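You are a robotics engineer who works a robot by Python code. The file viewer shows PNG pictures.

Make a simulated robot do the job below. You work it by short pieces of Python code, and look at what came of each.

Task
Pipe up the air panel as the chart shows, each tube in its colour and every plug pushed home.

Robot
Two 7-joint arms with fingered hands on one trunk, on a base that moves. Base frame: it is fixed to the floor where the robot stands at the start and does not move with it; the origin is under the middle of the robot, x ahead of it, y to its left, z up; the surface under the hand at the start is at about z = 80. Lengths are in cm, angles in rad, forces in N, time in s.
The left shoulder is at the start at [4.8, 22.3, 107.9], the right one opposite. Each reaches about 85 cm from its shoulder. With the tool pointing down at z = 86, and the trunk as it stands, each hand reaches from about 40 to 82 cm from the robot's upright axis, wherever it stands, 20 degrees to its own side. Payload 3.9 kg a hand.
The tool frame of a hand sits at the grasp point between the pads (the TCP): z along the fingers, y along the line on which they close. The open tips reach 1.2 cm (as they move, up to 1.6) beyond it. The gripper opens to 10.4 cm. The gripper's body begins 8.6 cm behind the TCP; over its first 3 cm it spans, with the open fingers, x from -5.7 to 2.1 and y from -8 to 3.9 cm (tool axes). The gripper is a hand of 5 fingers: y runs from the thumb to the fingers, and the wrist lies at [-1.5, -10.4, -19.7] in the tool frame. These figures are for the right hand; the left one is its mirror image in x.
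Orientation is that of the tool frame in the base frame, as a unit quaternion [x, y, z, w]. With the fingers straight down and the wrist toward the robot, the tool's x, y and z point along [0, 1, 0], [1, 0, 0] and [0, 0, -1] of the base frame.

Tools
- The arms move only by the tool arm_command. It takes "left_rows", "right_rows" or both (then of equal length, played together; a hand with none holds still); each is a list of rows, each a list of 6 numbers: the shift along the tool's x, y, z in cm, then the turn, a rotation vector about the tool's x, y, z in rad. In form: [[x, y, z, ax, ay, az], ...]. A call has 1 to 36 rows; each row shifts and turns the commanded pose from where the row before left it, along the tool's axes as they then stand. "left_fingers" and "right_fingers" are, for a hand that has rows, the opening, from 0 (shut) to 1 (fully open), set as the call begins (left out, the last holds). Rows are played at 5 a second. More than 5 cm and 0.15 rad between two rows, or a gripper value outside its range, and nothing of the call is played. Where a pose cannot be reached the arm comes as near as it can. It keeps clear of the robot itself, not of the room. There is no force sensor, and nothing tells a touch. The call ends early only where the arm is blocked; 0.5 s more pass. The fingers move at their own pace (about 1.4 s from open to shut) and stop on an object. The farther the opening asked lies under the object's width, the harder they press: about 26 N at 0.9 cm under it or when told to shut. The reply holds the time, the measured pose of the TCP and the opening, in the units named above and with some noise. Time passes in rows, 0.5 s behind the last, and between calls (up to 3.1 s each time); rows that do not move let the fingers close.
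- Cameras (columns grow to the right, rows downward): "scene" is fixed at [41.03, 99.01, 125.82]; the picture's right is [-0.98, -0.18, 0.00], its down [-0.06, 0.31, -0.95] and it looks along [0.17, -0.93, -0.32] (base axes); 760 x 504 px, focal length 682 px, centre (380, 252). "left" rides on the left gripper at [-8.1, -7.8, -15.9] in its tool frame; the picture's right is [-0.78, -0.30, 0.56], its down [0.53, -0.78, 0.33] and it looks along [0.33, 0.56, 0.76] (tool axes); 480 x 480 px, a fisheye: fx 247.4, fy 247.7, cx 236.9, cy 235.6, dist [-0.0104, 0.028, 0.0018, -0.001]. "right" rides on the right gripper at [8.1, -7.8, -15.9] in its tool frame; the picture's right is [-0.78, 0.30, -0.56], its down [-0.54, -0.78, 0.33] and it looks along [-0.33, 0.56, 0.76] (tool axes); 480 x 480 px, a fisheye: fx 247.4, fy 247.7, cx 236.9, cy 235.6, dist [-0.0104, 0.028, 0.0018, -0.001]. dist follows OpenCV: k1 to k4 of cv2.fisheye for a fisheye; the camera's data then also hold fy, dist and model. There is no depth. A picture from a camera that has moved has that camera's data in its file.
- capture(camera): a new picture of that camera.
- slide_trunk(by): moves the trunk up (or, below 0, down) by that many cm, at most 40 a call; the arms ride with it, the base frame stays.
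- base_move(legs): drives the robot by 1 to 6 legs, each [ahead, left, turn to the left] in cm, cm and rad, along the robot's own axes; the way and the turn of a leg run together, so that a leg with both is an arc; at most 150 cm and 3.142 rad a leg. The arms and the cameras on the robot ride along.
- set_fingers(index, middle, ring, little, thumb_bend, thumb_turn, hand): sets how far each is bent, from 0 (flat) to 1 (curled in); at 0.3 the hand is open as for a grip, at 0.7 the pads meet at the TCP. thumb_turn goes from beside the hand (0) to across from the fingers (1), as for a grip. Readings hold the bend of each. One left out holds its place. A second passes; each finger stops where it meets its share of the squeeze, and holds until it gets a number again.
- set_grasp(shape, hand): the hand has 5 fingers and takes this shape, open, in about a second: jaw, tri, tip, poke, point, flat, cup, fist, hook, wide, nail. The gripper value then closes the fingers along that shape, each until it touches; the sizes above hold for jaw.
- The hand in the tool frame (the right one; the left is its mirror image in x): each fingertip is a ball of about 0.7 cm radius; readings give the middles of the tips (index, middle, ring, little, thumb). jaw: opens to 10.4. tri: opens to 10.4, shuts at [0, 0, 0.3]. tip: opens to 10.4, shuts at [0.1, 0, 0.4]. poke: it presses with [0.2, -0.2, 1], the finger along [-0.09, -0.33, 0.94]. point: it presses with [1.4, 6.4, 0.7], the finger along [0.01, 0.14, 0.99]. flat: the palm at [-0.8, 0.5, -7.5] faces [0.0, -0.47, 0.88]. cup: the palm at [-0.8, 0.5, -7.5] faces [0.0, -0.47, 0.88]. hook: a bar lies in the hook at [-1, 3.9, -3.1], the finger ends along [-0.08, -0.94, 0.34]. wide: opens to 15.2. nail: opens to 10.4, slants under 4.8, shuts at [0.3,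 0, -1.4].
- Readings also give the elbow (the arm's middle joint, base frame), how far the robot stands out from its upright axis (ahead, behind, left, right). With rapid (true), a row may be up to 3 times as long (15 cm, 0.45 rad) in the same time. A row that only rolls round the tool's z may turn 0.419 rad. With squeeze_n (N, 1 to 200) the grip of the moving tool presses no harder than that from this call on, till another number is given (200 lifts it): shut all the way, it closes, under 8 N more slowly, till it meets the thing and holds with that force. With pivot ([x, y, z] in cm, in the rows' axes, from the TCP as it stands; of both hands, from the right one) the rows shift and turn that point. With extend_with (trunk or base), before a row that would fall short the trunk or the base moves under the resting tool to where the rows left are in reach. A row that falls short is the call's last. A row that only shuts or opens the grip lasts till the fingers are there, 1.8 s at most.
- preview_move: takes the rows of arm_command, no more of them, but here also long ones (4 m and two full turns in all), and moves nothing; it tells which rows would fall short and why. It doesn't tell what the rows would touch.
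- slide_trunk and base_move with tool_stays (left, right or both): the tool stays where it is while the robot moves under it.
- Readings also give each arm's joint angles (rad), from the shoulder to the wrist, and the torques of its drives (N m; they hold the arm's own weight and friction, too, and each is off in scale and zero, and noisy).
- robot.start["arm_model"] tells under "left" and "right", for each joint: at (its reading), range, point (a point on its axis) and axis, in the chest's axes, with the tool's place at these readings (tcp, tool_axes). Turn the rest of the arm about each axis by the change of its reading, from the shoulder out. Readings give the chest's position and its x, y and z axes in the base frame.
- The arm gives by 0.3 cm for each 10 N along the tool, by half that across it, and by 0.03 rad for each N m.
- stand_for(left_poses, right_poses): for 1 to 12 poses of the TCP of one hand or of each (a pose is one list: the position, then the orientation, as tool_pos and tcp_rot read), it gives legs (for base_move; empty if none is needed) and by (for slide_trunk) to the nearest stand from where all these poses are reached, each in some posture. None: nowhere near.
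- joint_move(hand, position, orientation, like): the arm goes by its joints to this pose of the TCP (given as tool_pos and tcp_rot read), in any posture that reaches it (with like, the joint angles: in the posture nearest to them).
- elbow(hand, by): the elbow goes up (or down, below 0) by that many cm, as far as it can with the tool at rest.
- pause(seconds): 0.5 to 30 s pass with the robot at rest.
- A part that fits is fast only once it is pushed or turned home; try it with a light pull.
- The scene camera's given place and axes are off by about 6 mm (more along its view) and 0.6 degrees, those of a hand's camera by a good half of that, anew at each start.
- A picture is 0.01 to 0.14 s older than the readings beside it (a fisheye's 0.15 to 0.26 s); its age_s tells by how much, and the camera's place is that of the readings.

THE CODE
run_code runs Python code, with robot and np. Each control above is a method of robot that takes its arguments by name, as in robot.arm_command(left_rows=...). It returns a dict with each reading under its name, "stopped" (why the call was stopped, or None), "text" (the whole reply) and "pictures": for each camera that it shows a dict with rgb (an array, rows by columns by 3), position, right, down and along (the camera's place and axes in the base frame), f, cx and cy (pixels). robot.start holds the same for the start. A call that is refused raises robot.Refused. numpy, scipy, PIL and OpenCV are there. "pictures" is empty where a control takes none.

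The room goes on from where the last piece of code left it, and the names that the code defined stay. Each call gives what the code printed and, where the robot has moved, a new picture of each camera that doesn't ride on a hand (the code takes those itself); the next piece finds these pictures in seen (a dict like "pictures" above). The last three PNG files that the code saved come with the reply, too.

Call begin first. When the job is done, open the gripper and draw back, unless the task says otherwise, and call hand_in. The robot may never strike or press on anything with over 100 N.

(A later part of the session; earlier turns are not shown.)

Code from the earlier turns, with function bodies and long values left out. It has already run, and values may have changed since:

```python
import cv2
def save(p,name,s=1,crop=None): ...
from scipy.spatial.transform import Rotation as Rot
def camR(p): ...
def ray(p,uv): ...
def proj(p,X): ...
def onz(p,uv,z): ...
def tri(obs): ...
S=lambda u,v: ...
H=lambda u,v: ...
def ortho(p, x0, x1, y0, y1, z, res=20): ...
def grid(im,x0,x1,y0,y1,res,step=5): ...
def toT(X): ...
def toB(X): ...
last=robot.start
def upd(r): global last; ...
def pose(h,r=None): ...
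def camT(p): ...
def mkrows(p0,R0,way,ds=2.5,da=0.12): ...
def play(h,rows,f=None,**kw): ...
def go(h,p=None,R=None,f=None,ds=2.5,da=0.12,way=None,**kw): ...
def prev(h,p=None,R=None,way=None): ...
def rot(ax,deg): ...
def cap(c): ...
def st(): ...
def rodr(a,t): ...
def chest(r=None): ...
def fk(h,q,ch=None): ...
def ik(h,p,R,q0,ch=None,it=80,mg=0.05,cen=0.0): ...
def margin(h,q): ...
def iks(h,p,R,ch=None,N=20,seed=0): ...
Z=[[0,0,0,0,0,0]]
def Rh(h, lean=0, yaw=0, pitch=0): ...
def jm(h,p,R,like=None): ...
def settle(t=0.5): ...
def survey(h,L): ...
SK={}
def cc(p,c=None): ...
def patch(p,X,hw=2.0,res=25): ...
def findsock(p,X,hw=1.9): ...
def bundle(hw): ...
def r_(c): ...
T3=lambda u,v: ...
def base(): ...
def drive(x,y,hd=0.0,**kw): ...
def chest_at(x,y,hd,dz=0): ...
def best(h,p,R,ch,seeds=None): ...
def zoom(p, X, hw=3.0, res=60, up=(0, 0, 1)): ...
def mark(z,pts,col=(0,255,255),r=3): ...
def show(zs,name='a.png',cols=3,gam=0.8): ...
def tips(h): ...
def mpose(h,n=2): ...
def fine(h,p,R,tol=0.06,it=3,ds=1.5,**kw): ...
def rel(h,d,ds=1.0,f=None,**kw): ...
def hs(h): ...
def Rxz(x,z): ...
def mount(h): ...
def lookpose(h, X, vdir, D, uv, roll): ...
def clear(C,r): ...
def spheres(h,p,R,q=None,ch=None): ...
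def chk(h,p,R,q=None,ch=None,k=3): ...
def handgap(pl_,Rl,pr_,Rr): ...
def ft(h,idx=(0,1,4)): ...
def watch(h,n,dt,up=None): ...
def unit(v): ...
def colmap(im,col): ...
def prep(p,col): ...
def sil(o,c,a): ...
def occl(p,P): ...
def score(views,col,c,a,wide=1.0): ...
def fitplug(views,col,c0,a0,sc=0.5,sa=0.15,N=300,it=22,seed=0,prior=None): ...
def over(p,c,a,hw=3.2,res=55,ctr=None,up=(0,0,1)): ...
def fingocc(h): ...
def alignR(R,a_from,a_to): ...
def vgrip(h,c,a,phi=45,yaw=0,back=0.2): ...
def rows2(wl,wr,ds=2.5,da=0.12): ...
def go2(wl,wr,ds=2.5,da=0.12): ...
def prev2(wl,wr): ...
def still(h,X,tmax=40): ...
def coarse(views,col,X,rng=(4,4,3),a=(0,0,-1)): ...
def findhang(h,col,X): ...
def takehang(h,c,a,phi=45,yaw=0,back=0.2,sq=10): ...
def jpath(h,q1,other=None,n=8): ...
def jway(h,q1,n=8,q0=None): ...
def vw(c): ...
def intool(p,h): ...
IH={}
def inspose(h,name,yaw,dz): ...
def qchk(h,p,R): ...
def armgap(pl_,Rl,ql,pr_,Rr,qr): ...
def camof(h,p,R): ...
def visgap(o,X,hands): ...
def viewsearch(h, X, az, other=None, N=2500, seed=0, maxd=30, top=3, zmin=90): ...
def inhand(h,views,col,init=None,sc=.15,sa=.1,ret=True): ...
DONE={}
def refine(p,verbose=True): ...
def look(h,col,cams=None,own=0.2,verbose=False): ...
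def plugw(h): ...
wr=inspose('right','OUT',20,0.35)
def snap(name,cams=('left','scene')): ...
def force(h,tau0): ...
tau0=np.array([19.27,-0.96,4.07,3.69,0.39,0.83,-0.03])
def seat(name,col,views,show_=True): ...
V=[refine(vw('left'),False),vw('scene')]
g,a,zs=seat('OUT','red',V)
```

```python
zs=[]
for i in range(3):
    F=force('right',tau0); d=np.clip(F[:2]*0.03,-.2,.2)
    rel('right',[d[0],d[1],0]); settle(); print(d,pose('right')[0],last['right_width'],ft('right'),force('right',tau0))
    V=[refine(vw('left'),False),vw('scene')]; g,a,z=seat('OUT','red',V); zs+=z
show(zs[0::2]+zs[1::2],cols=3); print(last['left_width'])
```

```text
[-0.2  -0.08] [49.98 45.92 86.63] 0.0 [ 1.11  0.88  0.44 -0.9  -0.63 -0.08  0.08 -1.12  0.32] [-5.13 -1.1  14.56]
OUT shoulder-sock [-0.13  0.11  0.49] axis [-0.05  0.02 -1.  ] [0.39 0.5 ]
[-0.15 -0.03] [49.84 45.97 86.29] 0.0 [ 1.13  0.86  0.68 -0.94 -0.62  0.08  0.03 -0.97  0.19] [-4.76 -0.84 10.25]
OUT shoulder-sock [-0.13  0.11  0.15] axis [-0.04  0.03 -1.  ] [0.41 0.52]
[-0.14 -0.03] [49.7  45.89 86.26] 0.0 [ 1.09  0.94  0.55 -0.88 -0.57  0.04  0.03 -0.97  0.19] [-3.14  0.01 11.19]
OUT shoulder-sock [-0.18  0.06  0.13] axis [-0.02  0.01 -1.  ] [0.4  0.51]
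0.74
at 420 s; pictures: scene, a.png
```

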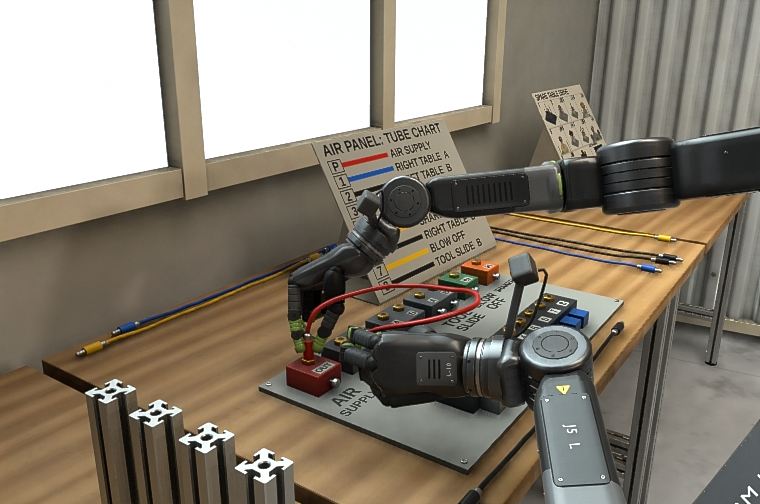

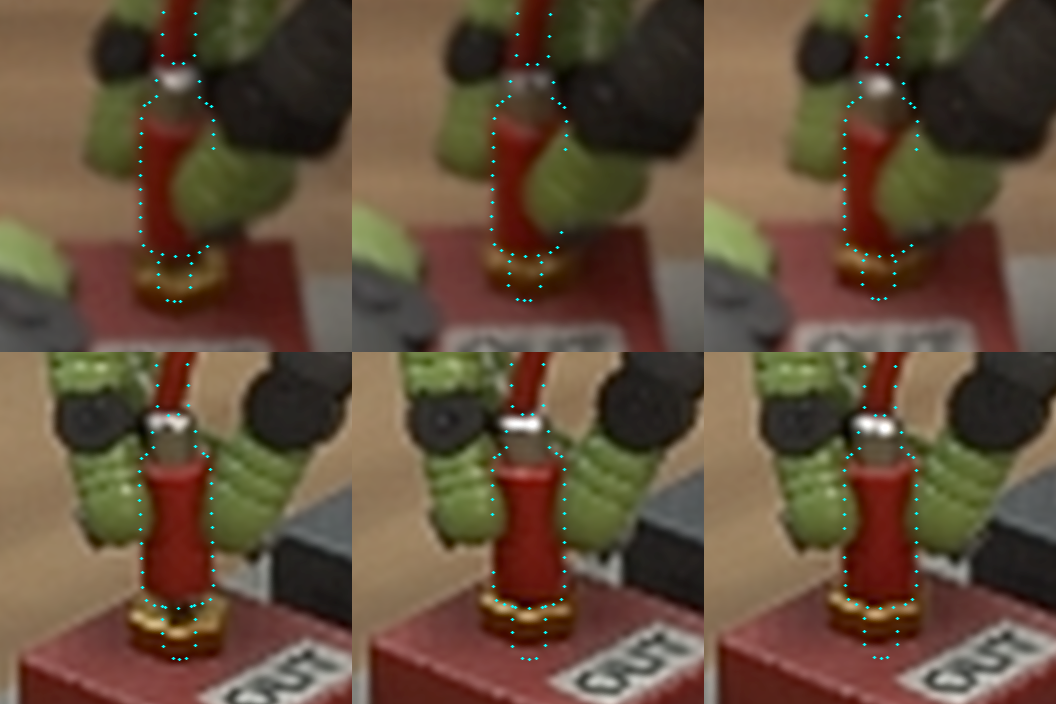

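```python
rel('right',[-.05,0,-.4],0.2); settle(); print(pose('right')[0],force('right',tau0))
V=[refine(vw('left'),False),vw('scene')]; g,a,zs=seat('OUT','red',V)
for d in (1.0,0.4,0.4):
    rel('right',[0,0,d],0.3); settle(); print(pose('right')[0],force('right',tau0),ft('right'))
V=[refine(vw('left'),False),vw('scene')]; g,a,z=seat('OUT','red',V); zs+=z
show(zs[0::2]+zs[1::2],cols=2); print(last['left_width'])
```

```text
[49.69 45.92 86.22] [-2.07  0.98 14.65]
OUT shoulder-sock [-0.11  0.09  0.14] axis [ 0.01  0.03 -1.  ] [0.34 0.52]
[49.8  45.96 86.24] [-2.84  0.73  2.59] [ 1.09  0.94  0.55 -0.88 -0.57  0.04  0.1  -0.92  0.29]
[49.56 45.75 86.4 ] [-4.5  -2.11 -5.44] [ 1.5   0.69  0.56 -1.03 -0.71  0.   -0.05 -0.89  0.26]
[49.61 45.69 86.67] [-3.55 -2.34 -8.73] [ 1.5   0.69  0.56 -1.03 -0.71  0.   -0.05 -0.89  0.26]
OUT shoulder-sock [-0.15  0.03  0.18] axis [ 0.06  0.02 -1.  ] [0.4  0.56]
0.74
at 426 s; pictures: scene, a.png
```

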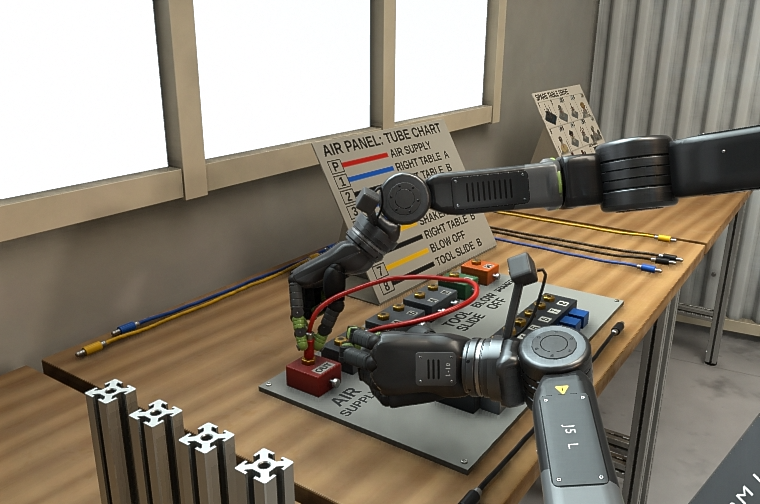

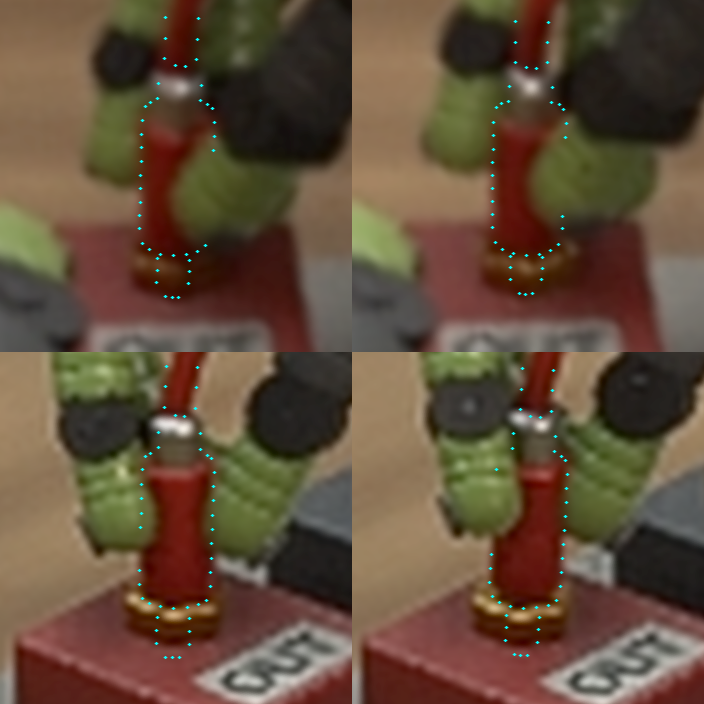

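```python
rel('right',[0.1,0.15,-0.6],0.3); play('right',Z,0.27); settle(); print(ft('right'))
rel('right',[0.9,-2.8,1.5],1); rel('right',[4,-3,6],1.5); settle()
DONE['OUT']='red'
V=[refine(vw('left'),False),vw('scene'),refine(vw('right'),False)]; g,a,zs=seat('OUT','red',V)
V=[vw('left'),vw('scene'),vw('right')]; V[0]['wt']=.3
zs+=inhand('left',V,'red',IH['left']); show(zs); st()
```

```text
[ 0.83  2.04  0.39 -0.89  2.1   0.33 -0.02 -2.17  0.3 ]
OUT shoulder-sock [-0.04  0.02  0.17] axis [ 0.02  0.   -1.  ] [0.6  0.66 0.39]
left c [0.03 0.1  1.15] a [0.35 0.02 0.94] tip [0.95 0.15 3.64] phi 20 tilt 1 [0.33 0.14 0.57] rep 0.0
left [38.05 50.03 91.9 ] x [-0.17  0.19 -0.97] y [0.4  0.91 0.11] z [ 0.9  -0.37 -0.23] w 0.74 q [ 0.4   0.47 -0.92  1.99 -0.81 -1.33  2.64] elb [-0.11 72.97 88.53]
right [54.55 40.42 94.01] x [-0.29  0.84  0.45] y [ 0.94  0.35 -0.05] z [-0.2   0.41 -0.89] w 2.92 q [ 1.5  -0.12 -1.19  0.2   1.66 -0.96 -0.07] elb [ 19.48  20.47 113.38]
base [-15.15  37.88] -0.8 trunk [-28.0, 11.1] t 431.4
at 431 s; pictures: scene, a.png
```

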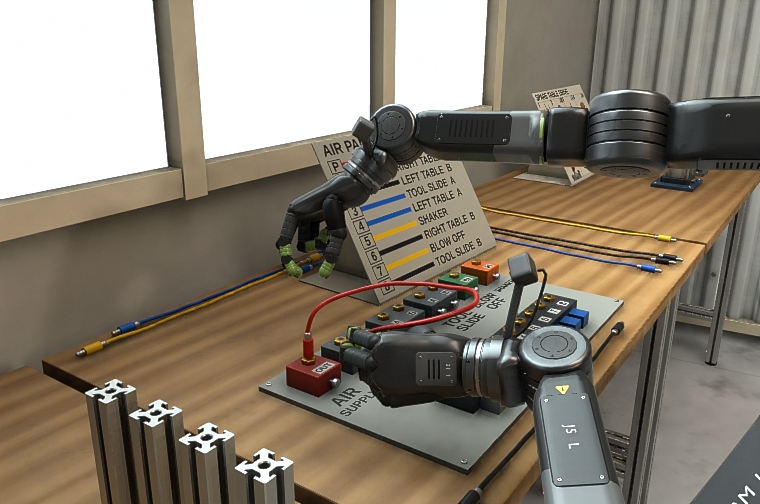

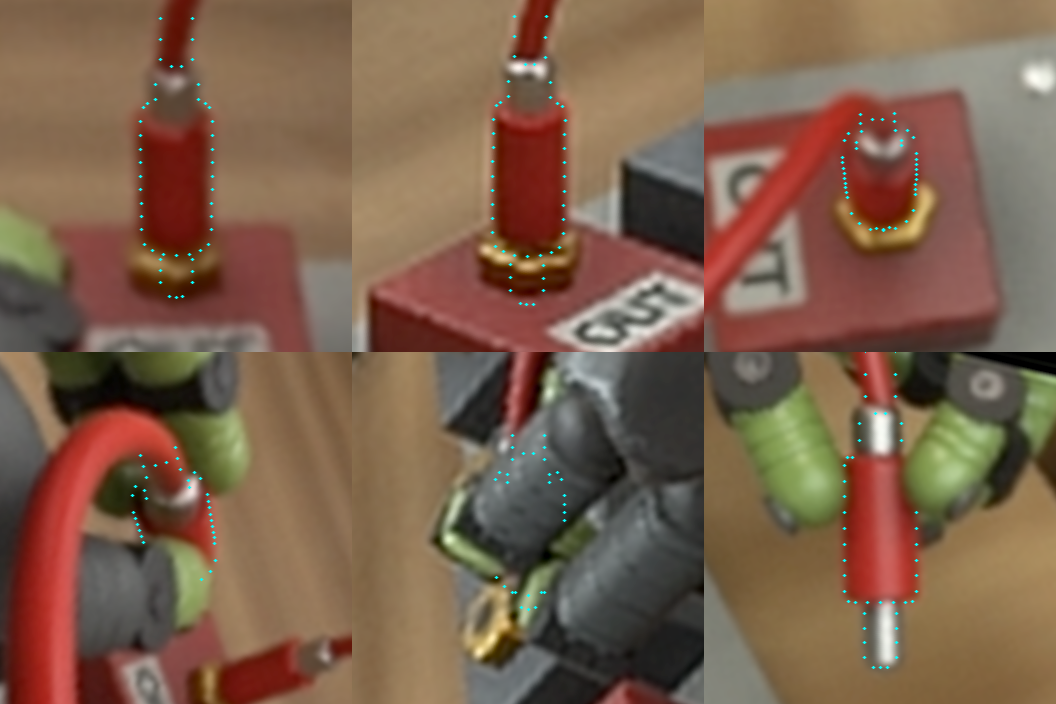

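```python
wl=inspose('left','P',15,2.0); print(qchk('left',*wl),prev('left',*wl)[:150])
for az in (-80,-120,-160):
    print(az); o_=viewsearch('right',SK['P']+[0,0,1],az,other=wl,N=4000,maxd=40,zmin=88)
```

```text
(array([ 0.9 ,  0.38, -1.04,  2.01,  0.37, -1.66,  1.56]), np.float64(0.0), [(4.8, 'posts', 'elbow'), (5.8, 'manif', 'iDIP'), (8.2, 'sol', 'tIP'), (9.6, 'plate', 'iDIP')]) every row is in reach
left fingertips at the last pose, as now bent (base frame): [[45.7, 19.7, 90.3], [45.9, 21.5, 89.8], [45.4, 25.5, 95.5], [45.6, 
-80
[38.03 33.77 90.59] [73. 10.  6.] D 24 az err -13 el 44 (5.2, 'iDIP', 'tIP') [ 0.5   0.46 -0.51  1.58  1.54 -0.67  0.43]
[36.87 23.64 92.32] [64. 59. 21.] D 35 az err -1 el 33 (13.5, 'iDIP', 'iDIP') [ 0.85  0.41 -0.37  0.94  1.89 -1.55 -0.31]
[33.6  17.55 88.24] [57. 40. -9.] D 36 az err -3 el 31 (18.5, 'iDIP', 'iDIP') [ 0.92  0.56 -0.62  0.9   1.89 -1.65 -0.34]
-120
[12.35 32.33 92.72] [89. 54.  5.] D 29 az err -1 el 32 (9.8, 'tMCP', 'iMCP') [ 0.19  0.55 -0.4   1.83  2.09 -1.32  0.15]
[11.07 24.23 88.99] [74. 48. -3.] D 35 az err 0 el 26 (16.8, 'tMCP', 'iP') [ 0.17  0.8  -0.38  1.83  2.12 -1.38 -0.08]
[ 9.66 25.31 88.06] [84. 44.  9.] D 37 az err -5 el 19 (18.3, 'tIP', 'iPIP') [-0.18  0.63 -0.1   1.91  2.07 -1.27 -0.06]
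-160
[14.89 45.23 88.54] [75. 10.  8.] D 29 az err -6 el 30 (8.3, 'tMCP', 'iMCP') [-0.02  0.47 -0.79  2.21  0.34 -0.42  1.32]
[26.56 28.75 89.51] [ 71. -57.  14.] D 26 az err -6 el 37 (6.5, 'wrist', 'cam') [-0.16  0.05 -0.69  2.15 -1.21 -1.13  2.33]
[10.28 40.52 88.85] [79. 34.  1.] D 28 az err 12 el 30 (9.7, 'tMCP', 'iMCP') [ 0.1   0.6  -0.64  2.07  1.72 -0.76  0.23]
at 431 s; pictures: scene
```

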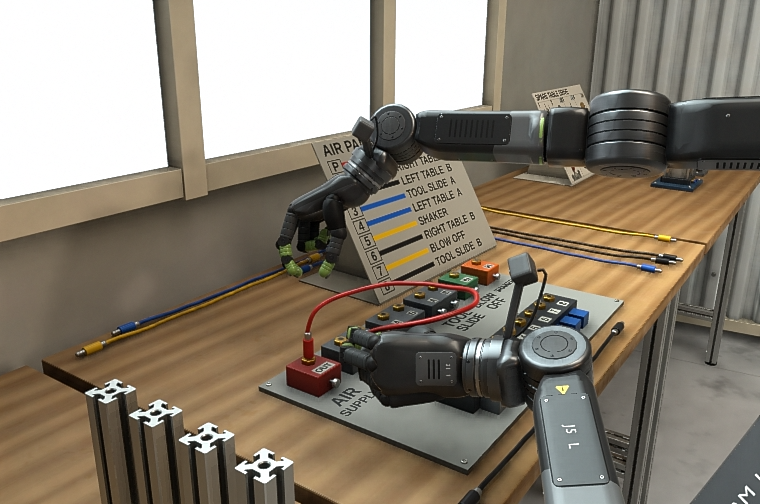

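```python
VA=([20,24,90.5],Rh('right',75,45,5)); VB=([13,42,89],Rh('right',78,20,5))
go('right',way=[([48,28,106],Rh('right',35,20)),([36,14,106],Rh('right',55,35))],ds=3.5)
go('left',[39,48,94],Rh('left',45,25,10))
drive(-21,37)
print(prev2([wl],[VA]),handgap(*wl,*VA),handgap(*wl,*VB))
go2([wl],[VA]); settle(); st(); print(chk('left',*pose('left'),last['left_joint angles'],k=4))
V=[refine(vw('left'),False),refine(vw('right'))]; V[0]['wt']=.2
go('right',*VB); settle(); V+=[refine(vw('right'))]
zs=inhand('left',V,'red',IH['left']); show(zs); t,a=plugw('left'); print(t-SK['P'],a,last['left_width'])
```

```text
every row is in reach (12.8, 'tIP', 'iDIP') (8.9, 'tMCP', 'iMCP')
left [31.91 37.89 90.28] x [-0.24  0.91 -0.34] y [ 0.97  0.25 -0.02] z [ 0.07 -0.34 -0.94] w 0.83 q [ 1.04  0.41 -1.11  1.83  0.5  -1.49  1.55] elb [  8.49  70.47 100.5 ]
right [19.91 23.92 90.61] x [-0.18  0.18  0.97] y [0.76 0.64 0.02] z [-0.62  0.74 -0.26] w 2.93 q [ 0.74  0.84 -0.93  1.44  2.46 -1.14 -0.24] elb [-2.87 -8.8  99.45]
base [-20.85  36.88] -1.0 trunk [-28.0, 11.1] t 442.1
[(5.8, 'manif', 'iDIP'), (8.1, 'sol', 'tIP'), (8.5, 'posts', 'elbow'), (9.6, 'plate', 'iDIP')]
right [('P', [-0.04, 0.11]), ('4', [-0.03, 0.03]), ('5', [-0.06, 0.03]), ('LB', [0.02, 0.11]), ('RA', [-0.05, 0.04]), ('RB', [-0.09, 0.0])]
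right [('P', [-0.02, 0.03]), ('1', [-0.03, 0.06]), ('2', [-0.02, 0.07]), ('3', [-0.02, 0.07]), ('LB', [-0.03, 0.07]), ('RA', [-0.12, 0.09]), ('RB', [-0.14, 0.08])]
left c [ 0.07 -0.14  0.87] a [0.43 0.03 0.9 ] tip [ 1.21 -0.05  3.26] phi 25 tilt 2 [0.35 0.59 0.42] rep 0.0
[-0.4   0.24  2.21] [-0.01  0.09 -1.  ] 0.7
at 445 s; pictures: scene, a.png
```

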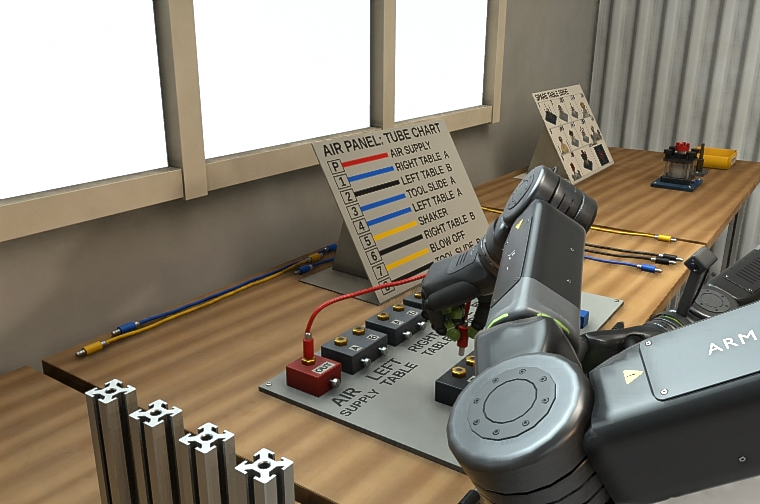

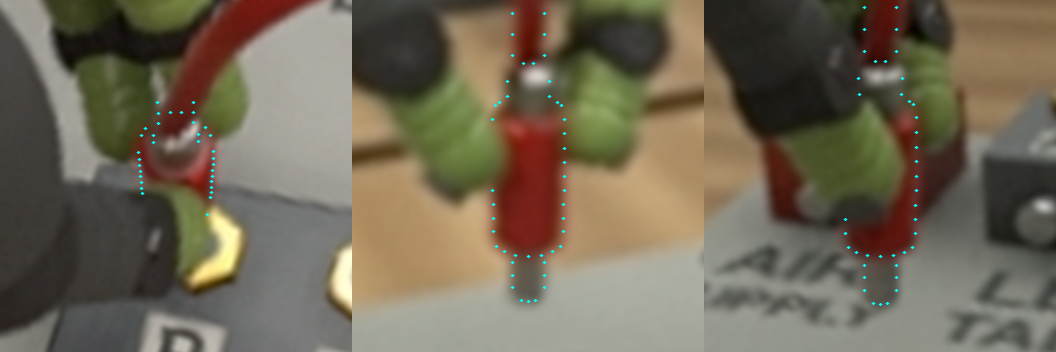

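```python
def tau(h,n=2):
    T=[]
    for i in range(n): settle(); T.append(last[h+'_joint torques'])
    return np.mean(T,0)
def push(h,name,sq=10,fmax=17,nmax=14):
    t,a=plugw(h); play(h,Z,squeeze_n=sq) if sq else None
    rel(h,[0,0,-.2],0.1); t0=tau(h); zprev=pose(h)[0][2]; d=np.zeros(2); dz=-.35; tot=0; hold=0
    for i in range(nmax):
        r=rel(h,[d[0],d[1],dz],0.2); settle(); tot+=dz; F=force(h,t0); e=plugw(h)[0]-SK[name]
        print(i,'cmd %.2f'%tot,'tip',e,'F',F.round(1),'w',last[h+'_width'],ft(h))
        if r.get('stopped'): break
        d=np.clip(F[:2]*0.03,-.15,.15)*(np.abs(F[:2])>1.2)
        if F[2]>fmax-2: hold+=1
        if e[2]>-0.45 and F[2]>9: print('blocked at the mouth?'); break
        if hold>=3 or (hold>=2 and e[2]<-1.3): break
        dz=-.35 if F[2]<fmax-6 else (-.2 if F[2]<fmax else 0)
    return t0
wl=inspose('left','P',15,0.45); fine('left',*wl,it=2)
V=[refine(vw('left'),False),refine(vw('right'),False)]; V[0]['wt']=.2
go('right',*VA); settle(); V+=[refine(vw('right'),False)]
zs=inhand('left',V,'red',IH['left']); t,a=plugw('left'); e=t-SK['P']; print(e,a,last['left_width'])
if np.hypot(*e[:2])<.3 and np.hypot(*a[:2])<.07:
    rel('left',[-e[0],-e[1],0]); tau0=push('left','P')
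    zs+=snap('P',('right',)); zs[-1]=zoom(vw('right'),SK['P']+[0,0,1.2],3.2,55)
show(zs,cols=4)
```

```text
left c [ 0.07 -0.15  0.94] a [0.43 0.06 0.9 ] tip [1.2  0.02 3.33] phi 25 tilt 4 [0.37 0.5  0.52] rep 0.0
[0.17 0.04 0.27] [ 0.03 -0.   -1.  ] 0.7
0 cmd -0.35 tip [-0.01  0.1  -0.23] F [ 0.9  0.1 -0.3] w 0.58 [-0.91  0.84  0.5   0.89  0.81  0.28 -0.01 -1.3   0.22]
1 cmd -0.70 tip [ 0.03  0.1  -0.37] F [0.6 0.9 1.8] w 0.42 [-0.97  0.94  0.45  0.89  0.79  0.37 -0.08 -1.22  0.29]
2 cmd -1.05 tip [ 0.01  0.01 -0.7 ] F [0.4 1.5 3.4] w 0.5 [-0.89  0.85  0.32  0.9   0.72  0.34 -0.15 -1.25  0.34]
3 cmd -1.40 tip [ 0.16  0.13 -1.  ] F [0.9 1.3 7.1] w 0.7 [-0.99  0.84  0.43  0.73  0.73  0.31 -0.02 -1.38  0.32]
4 cmd -1.75 tip [ 0.08  0.07 -0.93] F [ 1.7 -0.1 10.1] w 0.75 [-0.99  0.84  0.43  0.73  0.73  0.31 -0.02 -1.38  0.32]
5 cmd -2.10 tip [ 0.12 -0.02 -1.48] F [-0.5  1.5  9.3] w 0.75 [-0.99  0.84  0.43  0.76  0.78  0.25  0.03 -1.27  0.26]
6 cmd -2.45 tip [ 0.01 -0.03 -1.59] F [ 1.  -0.9 12.1] w 0.76 [-0.99  0.84  0.43  0.76  0.78  0.25  0.03 -1.27  0.26]
7 cmd -2.65 tip [ 0.15 -0.02 -1.64] F [ 0.1 -0.4 15. ] w 0.77 [-0.99  0.84  0.43  0.76  0.78  0.25  0.03 -1.27  0.26]
8 cmd -2.85 tip [ 0.13  0.06 -1.78] F [ 0.1 -0.6 15. ] w 0.75 [-0.99  0.84  0.43  0.76  0.78  0.25  0.03 -1.27  0.26]
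9 cmd -3.05 tip [ 0.03  0.01 -1.96] F [-0.1  0.4 15.5] w 0.64 [-0.99  0.84  0.43  0.95  0.78  0.29  0.03 -1.29  0.4 ]
10 cmd -3.25 tip [ 0.1  -0.02 -2.13] F [ 0.6  0.  14.3] w 0.61 [-0.99  0.84  0.43  0.95  0.78  0.29  0.03 -1.29  0.4 ]
11 cmd -3.45 tip [ 0.08  0.01 -2.24] F [ 1.3 -0.2 15.4] w 0.6 [-0.99  0.84  0.43  0.95  0.78  0.29  0.   -1.36  0.33]
at 468 s; pictures: scene, a.png
```

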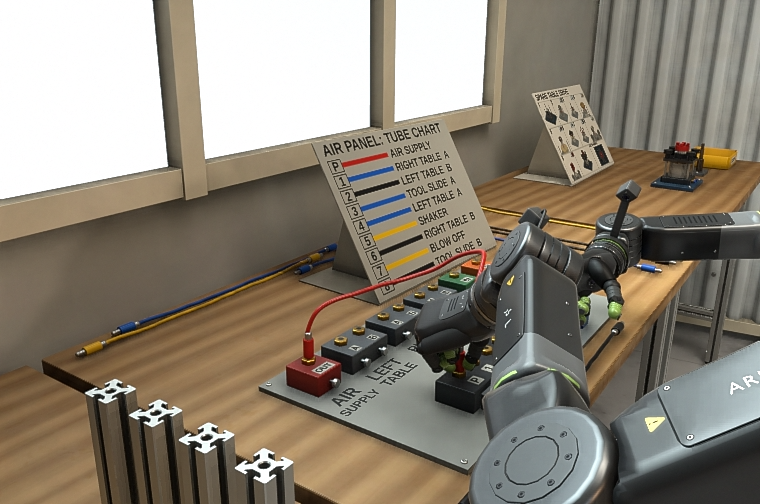

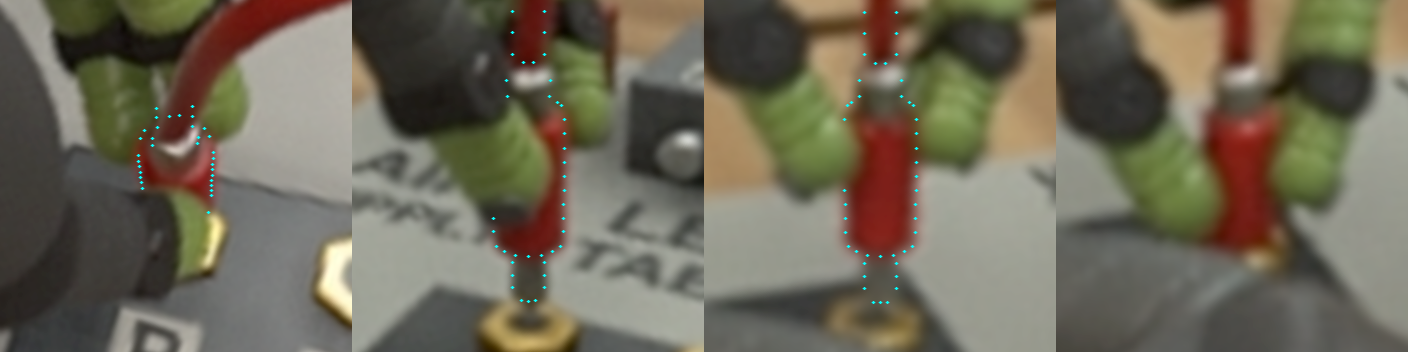

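```python
def pulltest(h,t0,fp=4):
    F=force(h,t0); rel(h,[0,0,max(0,F[2])*0.07],0.3); settle(); z0=pose(h)[0][2]; tot=0
    for i in range(4):
        F=force(h,t0)
        if F[2]<-fp-2: break
        rel(h,[0,0,.25],0.25); settle(); tot+=.25
    print('pull F',force(h,t0).round(1),'rose %.2f of %.2f'%(pose(h)[0][2]-z0,tot))
    rel(h,[0,0,-tot],0.3)
pulltest('left',tau0)
play('left',Z,0.25); settle()
rel('left',[-.7,2.6,1.6],1); rel('left',[-3,4,5],1.5); settle()
DONE['P']='red'
V=[refine(vw('left'),False),refine(vw('right'),False)]
go('right',*VB); settle(); V+=[refine(vw('right'),False)]
g,a,zs=seat('P','red',V); show(zs); save(V[-1],'r.png',2)
```

```text
pull F [ 2.6 -3.5 -6.9] rose 0.20 of 0.50
P shoulder-sock [ 0.03  0.04 -0.01] axis [ 0.04 -0.02 -1.  ] [0.57 0.61 0.63]
at 481 s; pictures: scene, a.png, r.png
```

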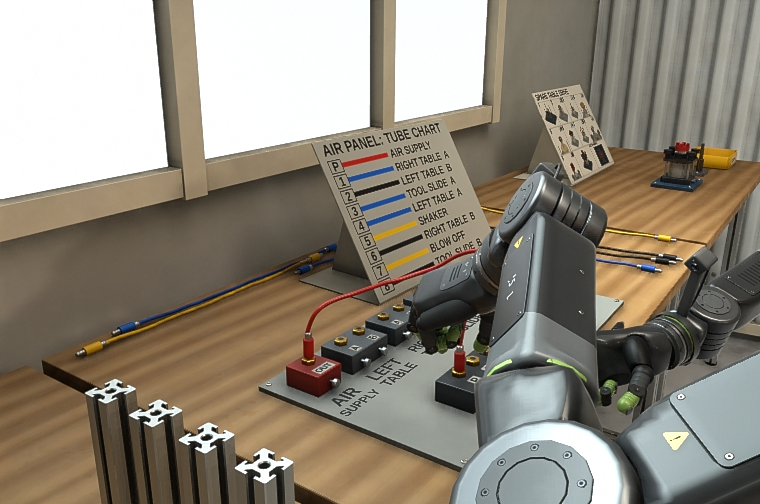

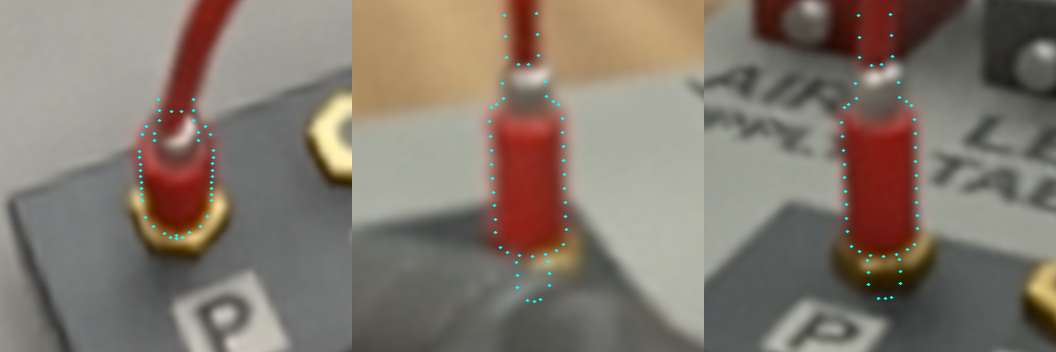

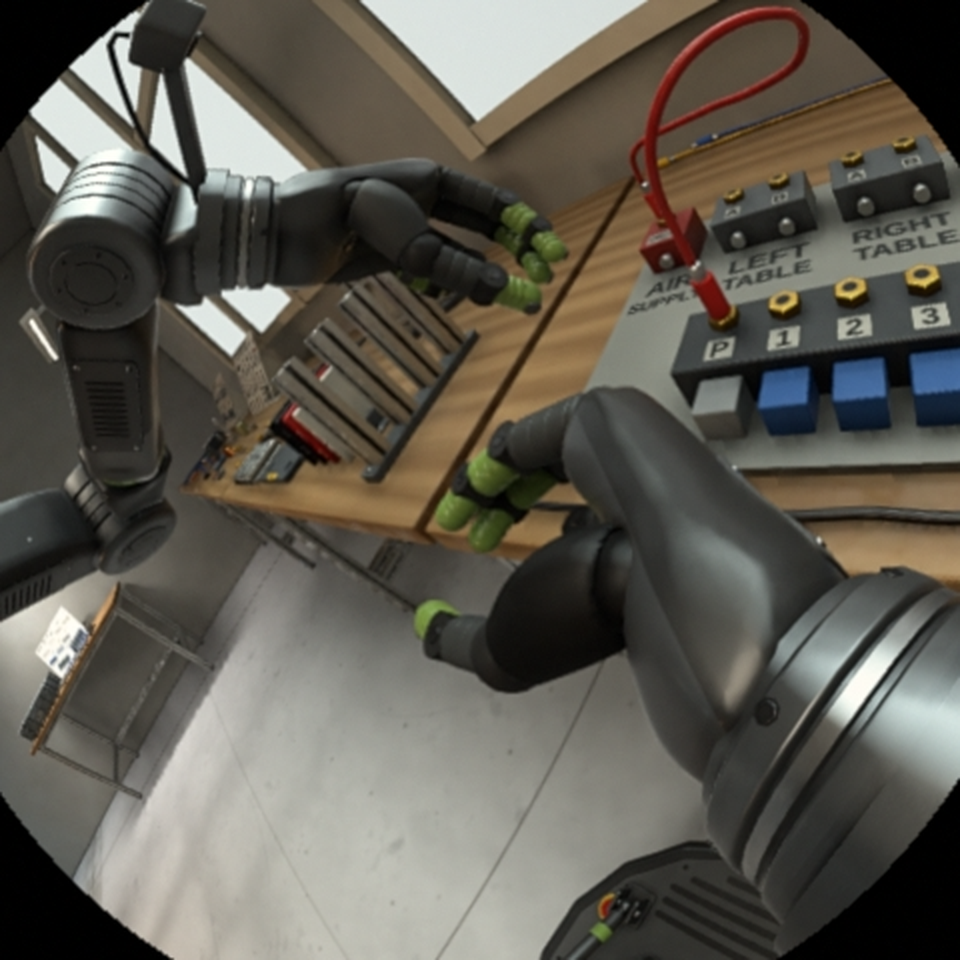

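```python
go('right',[12,15,95],Rh('right',65,20),ds=3.5)
w=([42,56,93],Rh('left',55,20,10)); print(qchk('left',*w))
go('left',way=[([31,52,97],Rh('left',40,20)),w],ds=3); settle()
V=[refine(vw('left')),vw('scene')]
w=([50,53,93],Rh('left',55,0,10)); print(qchk('left',*w))
g,a,zs=seat('OUT','red',V); show(zs); save(V[0],'l.png',2); save(vw('right'),'r.png',2)
```

```text
(array([ 0.73,  0.82, -0.77,  1.7 ,  0.49, -0.62,  1.67]), np.float64(0.0), [(3.9, 'posts', 'fa3'), (11.2, 'table', 'lPIP'), (12.3, 'dev', 'iDIP'), (12.9, 'plate', 'tIP')])
left [('2', [-0.05, -0.18]), ('LA', [-0.04, -0.12]), ('LB', [-0.02, -0.12]), ('RA', [-0.02, -0.17])]
(array([ 1.29,  0.66, -1.44,  1.03,  2.23, -0.33,  0.17]), np.float64(0.0), [(2.6, 'posts', 'wrist'), (9.7, 'dev', 'tIP'), (11.2, 'table', 'lPIP'), (12.4, 'plate', 'tIP')])
OUT shoulder-sock [-0.51  0.29  0.84] axis [ 0.15 -0.08 -0.98] [0.6  0.11]
at 486 s; pictures: scene, a.png, l.png, r.png
```

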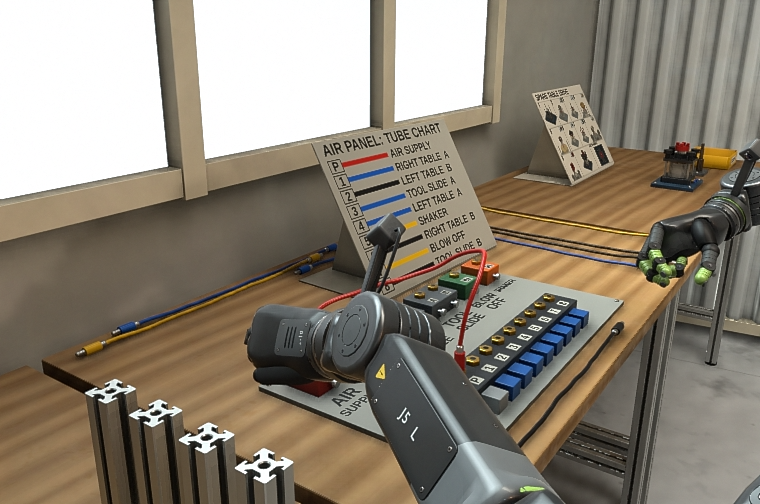

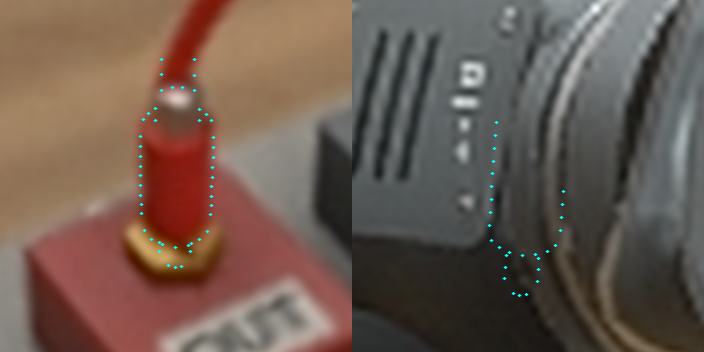

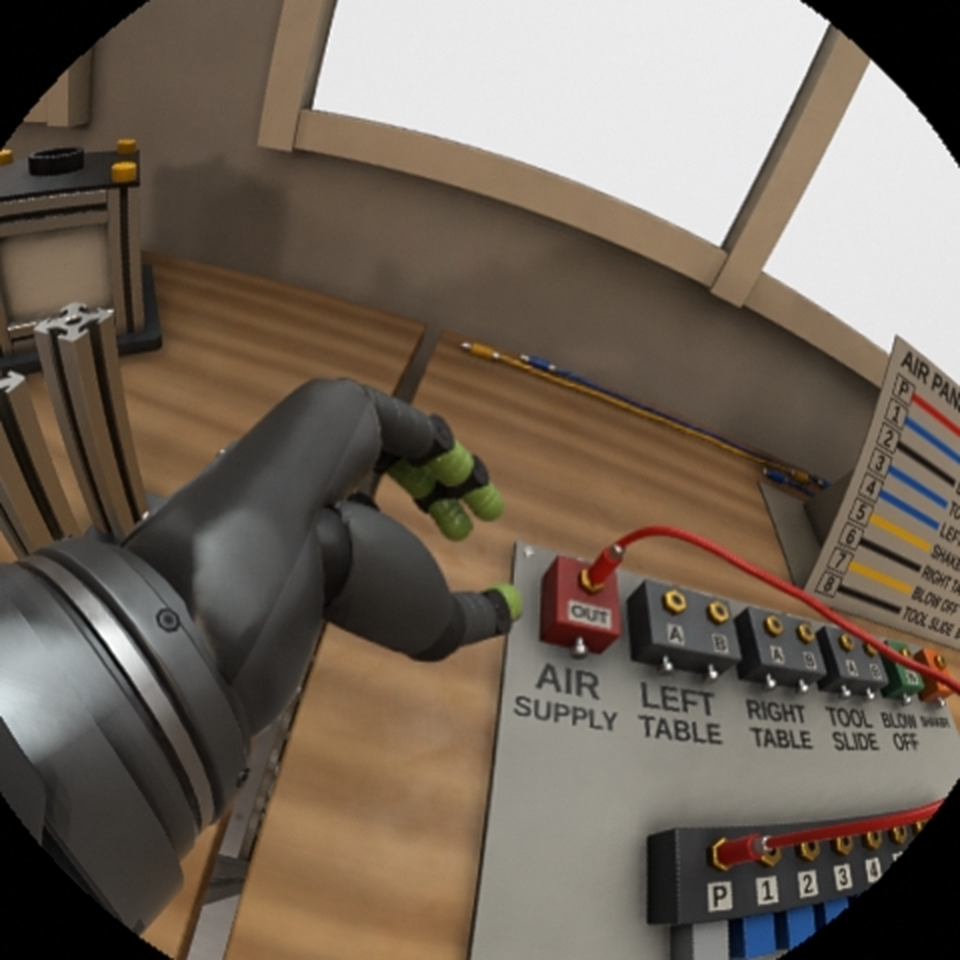

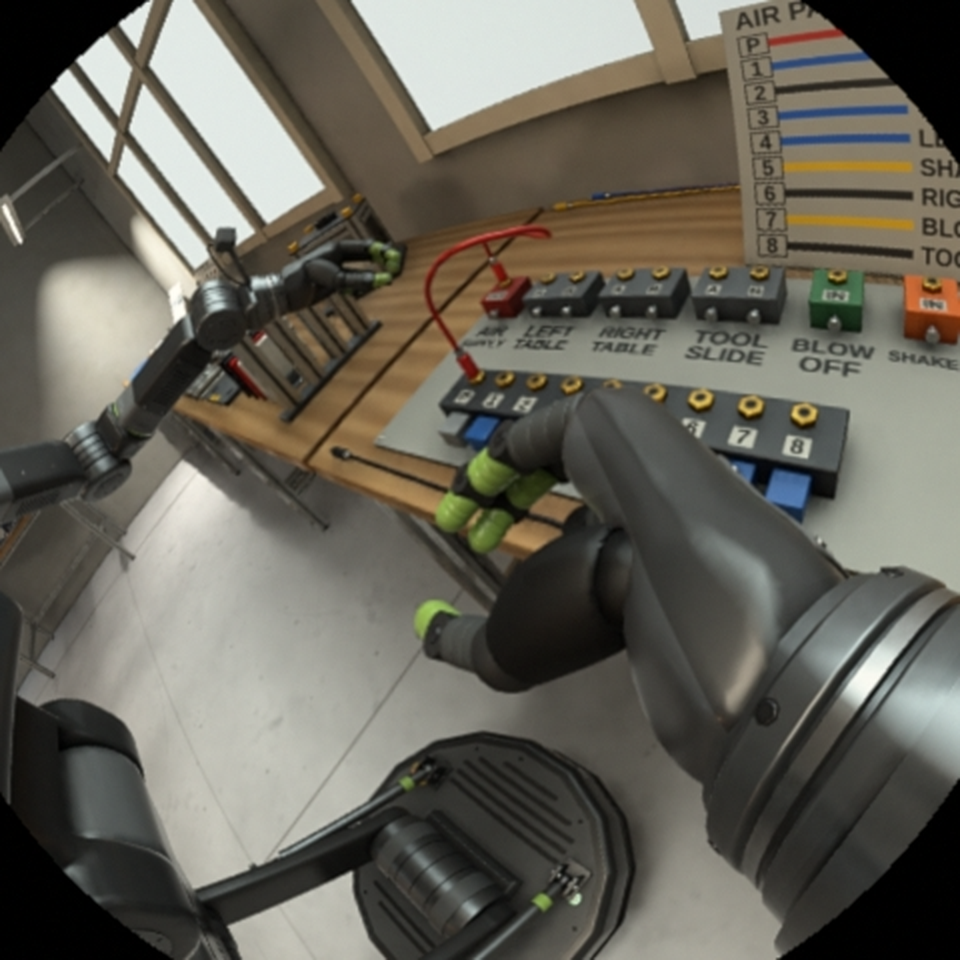

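```python
def simpath(h,way,n=6):
    p0,R0=pose(h); q=np.array(last[h+'_joint angles']); out=[]
    for p1,R1 in way:
        p1=np.array(p1,float); rv=Rot.from_matrix(R0.T@R1).as_rotvec()
        for t in np.linspace(0,1,n+1)[1:]:
            p=p0+(p1-p0)*t; R=R0@Rot.from_rotvec(rv*t).as_matrix(); q,e=ik(h,p,R,q,it=15); out.append((p,R,q.copy()))
        p0,R0=p1,R1
    return out
ARM={'elbow','fa1','fa2','fa3','upper'}
def gate(h,path):
    worst=(99,)
    for p,R,q in path:
        C,r,N=spheres(h,p,R,q); need=np.array([3.5 if n in ARM else (1.5 if n in('wrist','flange','cam','bracket','palm','palm2') else 0.3) for n in N])
        for k,v in clear(C,r).items():
            i=(v-need).argmin()
            if v[i]-need[i]<worst[0]: worst=(round(float(v[i]-need[i]),1),k,N[i],p.round(1).tolist())
    return worst
def sgo(h,way,f=None,ds=3.5,da=.13,**kw):
    if not isinstance(way,list): way=[way]
    path=simpath(h,way); w=gate(h,path); o='left' if h=='right' else 'right'; O=(*pose(o),np.array(last[o+'_joint angles']))
    gp=min((armgap(*x,*O) if h=='left' else armgap(*O,*x)) for x in path)
    tx=prev(h,way=way)
    if w[0]<0 or gp[0]<1.5 or 'every' not in tx: raise RuntimeError('not moved: %s %s %s'%(w,gp,tx[:250]))
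    r=go(h,way=way,f=f,ds=ds,da=da,**kw)
    if r.get('stopped') or np.linalg.norm(pose(h)[0]-way[-1][0])>1.2: raise RuntimeError('move fell short')
def sgo2(wl,wr,ds=2.5,da=.11):
    if not isinstance(wl,list): wl=[wl];wr=[wr]
    a,b=simpath('left',wl),simpath('right',wr); w=min(gate('left',a),gate('right',b)); gp=min(armgap(*x,*y) for x,y in zip(a,b)); tx=prev2(wl,wr)
    if w[0]<0 or gp[0]<1.5 or 'every' not in tx: raise RuntimeError('not moved: %s %s %s'%(w,gp,tx[:250]))
    if not go2(wl,wr,ds,da): raise RuntimeError('move fell short')
sgo('left',([22,52,100],Rh('left',50,20,10))); settle()
def carve(views,col,lo,hi,st_=0.35):
    G=np.stack(np.meshgrid(*[np.arange(a,b,st_) for a,b in zip(lo,hi)],indexing='ij'),-1).reshape(-1,3); m=np.ones(len(G))
    for p in views:
        F=cv2.dilate(colmap(p['rgb'],col),np.ones((2,2))); uv=np.round(proj(p,G)).astype(int); ok=(uv>=0).all(1)&(uv[:,0]<F.shape[1])&(uv[:,1]<F.shape[0])
        m=np.minimum(m,np.where(ok,F[np.clip(uv[:,1],0,F.shape[0]-1),np.clip(uv[:,0],0,F.shape[1]-1)],1))
    return G[m>0.4]
V=[vw('left'),vw('right'),vw('scene')]
P=carve(V,'red',(26,15,89),(56,62,110))
for y in range(20,50,3):
    Q=P[(P[:,1]>=y)&(P[:,1]<y+3)]
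    if len(Q): print(y,Q[Q[:,0].argmin()],Q[Q[:,0].argmax()],len(Q))
save(V[0],'l.png',2)
```

```text
off by 0.49 cm 0.004 rad
23 [30.9 25.5 99.5] [30.9 25.5 99.5] 1
26 [33.7 29.  98.1] [41.05 29.   94.25] 214
29 [31.95 31.8  98.1 ] [44.2 31.8 92.5] 411
32 [31.95 32.15 98.1 ] [48.4  34.95 91.1 ] 558
35 [37.55 35.3  96.7 ] [51.55 37.75 89.35] 496
38 [41.05 38.1  95.3 ] [53.3 39.5 89. ] 622
41 [43.15 41.25 94.25] [52.6  41.25 89.  ] 366
44 [45.6  44.05 93.2 ] [50.5  44.05 90.4 ] 195
at 489 s; pictures: scene, l.png
```

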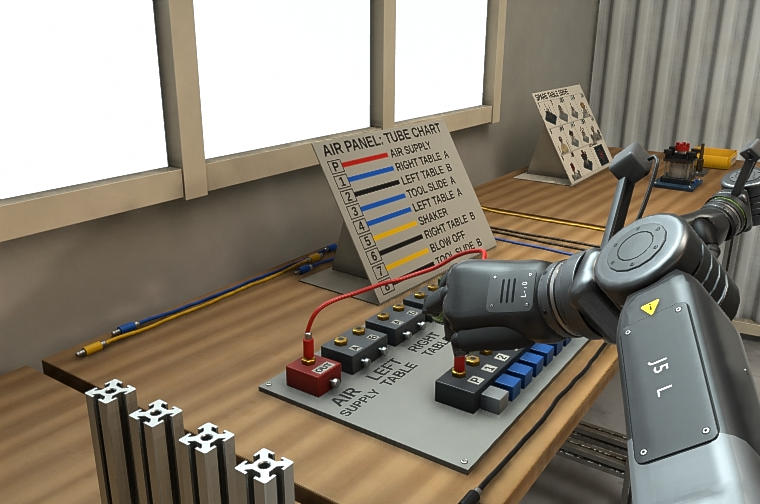

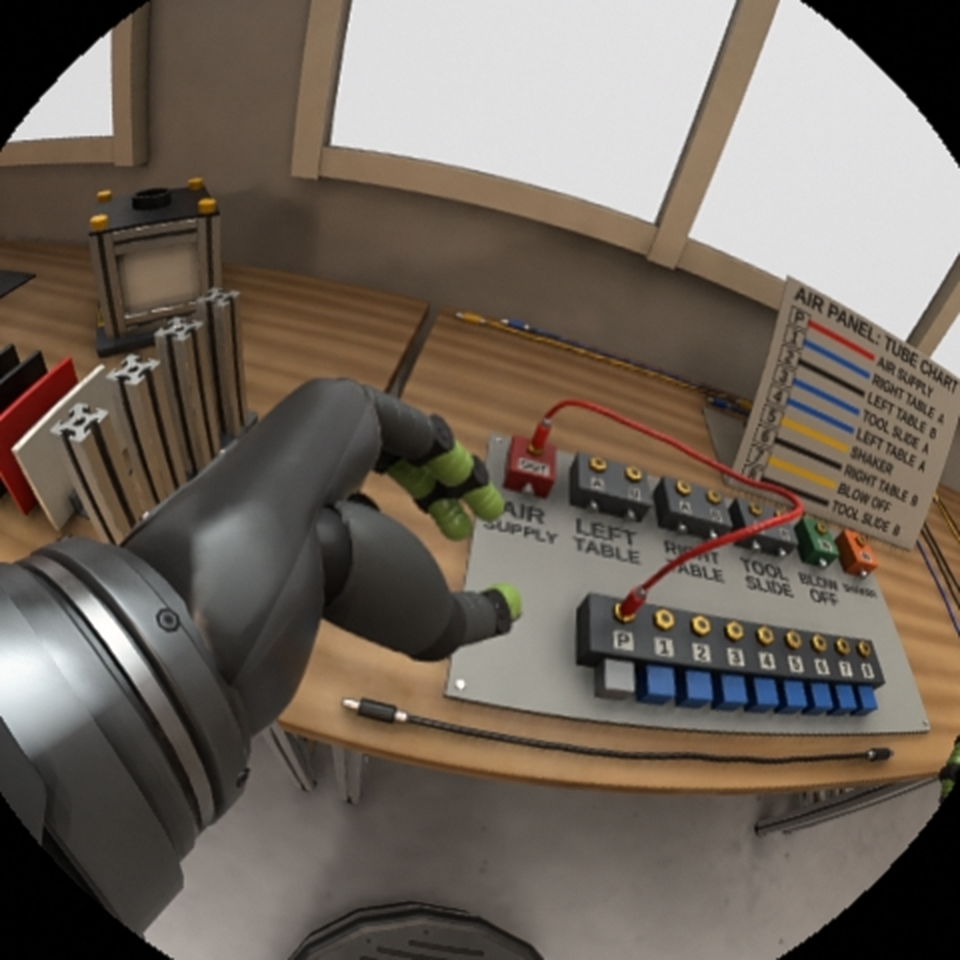

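```python
def fixelbow(h,q3=-1.0):
    for i in range(3):
        q=np.array(last[h+'_joint angles'])
        if abs(q[2]-q3)<0.25: break
        upd(robot.elbow(hand=h,by=float(np.clip((q[2]-q3)*18,-12,12))))
    return np.array(last[h+'_joint angles'])
print(chest(),base())
w=([5,5,100],Rh('right',75,75,0)); print(qchk('right',*w)); 
sgo('right',w); settle(); pa=vw('right'); save(pa,'r.png',2); st()
```

```text
(array([-22.35,  36.89, 116.56]), array([[ 1.  ,  0.02,  0.05],
       [-0.02,  1.  , -0.  ],
       [-0.05,  0.  ,  1.  ]])) [-20.85  36.88  -0.02]
(array([ 0.81,  1.17, -0.89,  1.51,  2.6 , -1.96, -0.36]), np.float64(0.0), [(17.2, 'plate', 'wrist'), (17.3, 'sol', 'lMCP'), (17.3, 'table', 'lMCP'), (18.0, 'manif', 'lMCP')])
left [22.46 52.16 99.76] x [-0.22  0.6  -0.77] y [0.88 0.46 0.11] z [ 0.42 -0.65 -0.63] w 2.42 q [ 0.48  1.05 -0.61  2.5   0.33 -1.15  1.97] elb [ -8.59  86.81 101.81]
right [ 5.27  4.93 99.92] x [-0.25  0.06  0.96] y [0.26 0.97 0.  ] z [-0.93  0.25 -0.26] w 2.93 q [ 0.64  1.09 -0.61  1.5   2.52 -2.02 -0.25] elb [ -8.69 -13.89 104.  ]
base [-20.85  36.88] -1.0 trunk [-28.0, 11.1] t 491.8
at 492 s; pictures: scene, r.png
```

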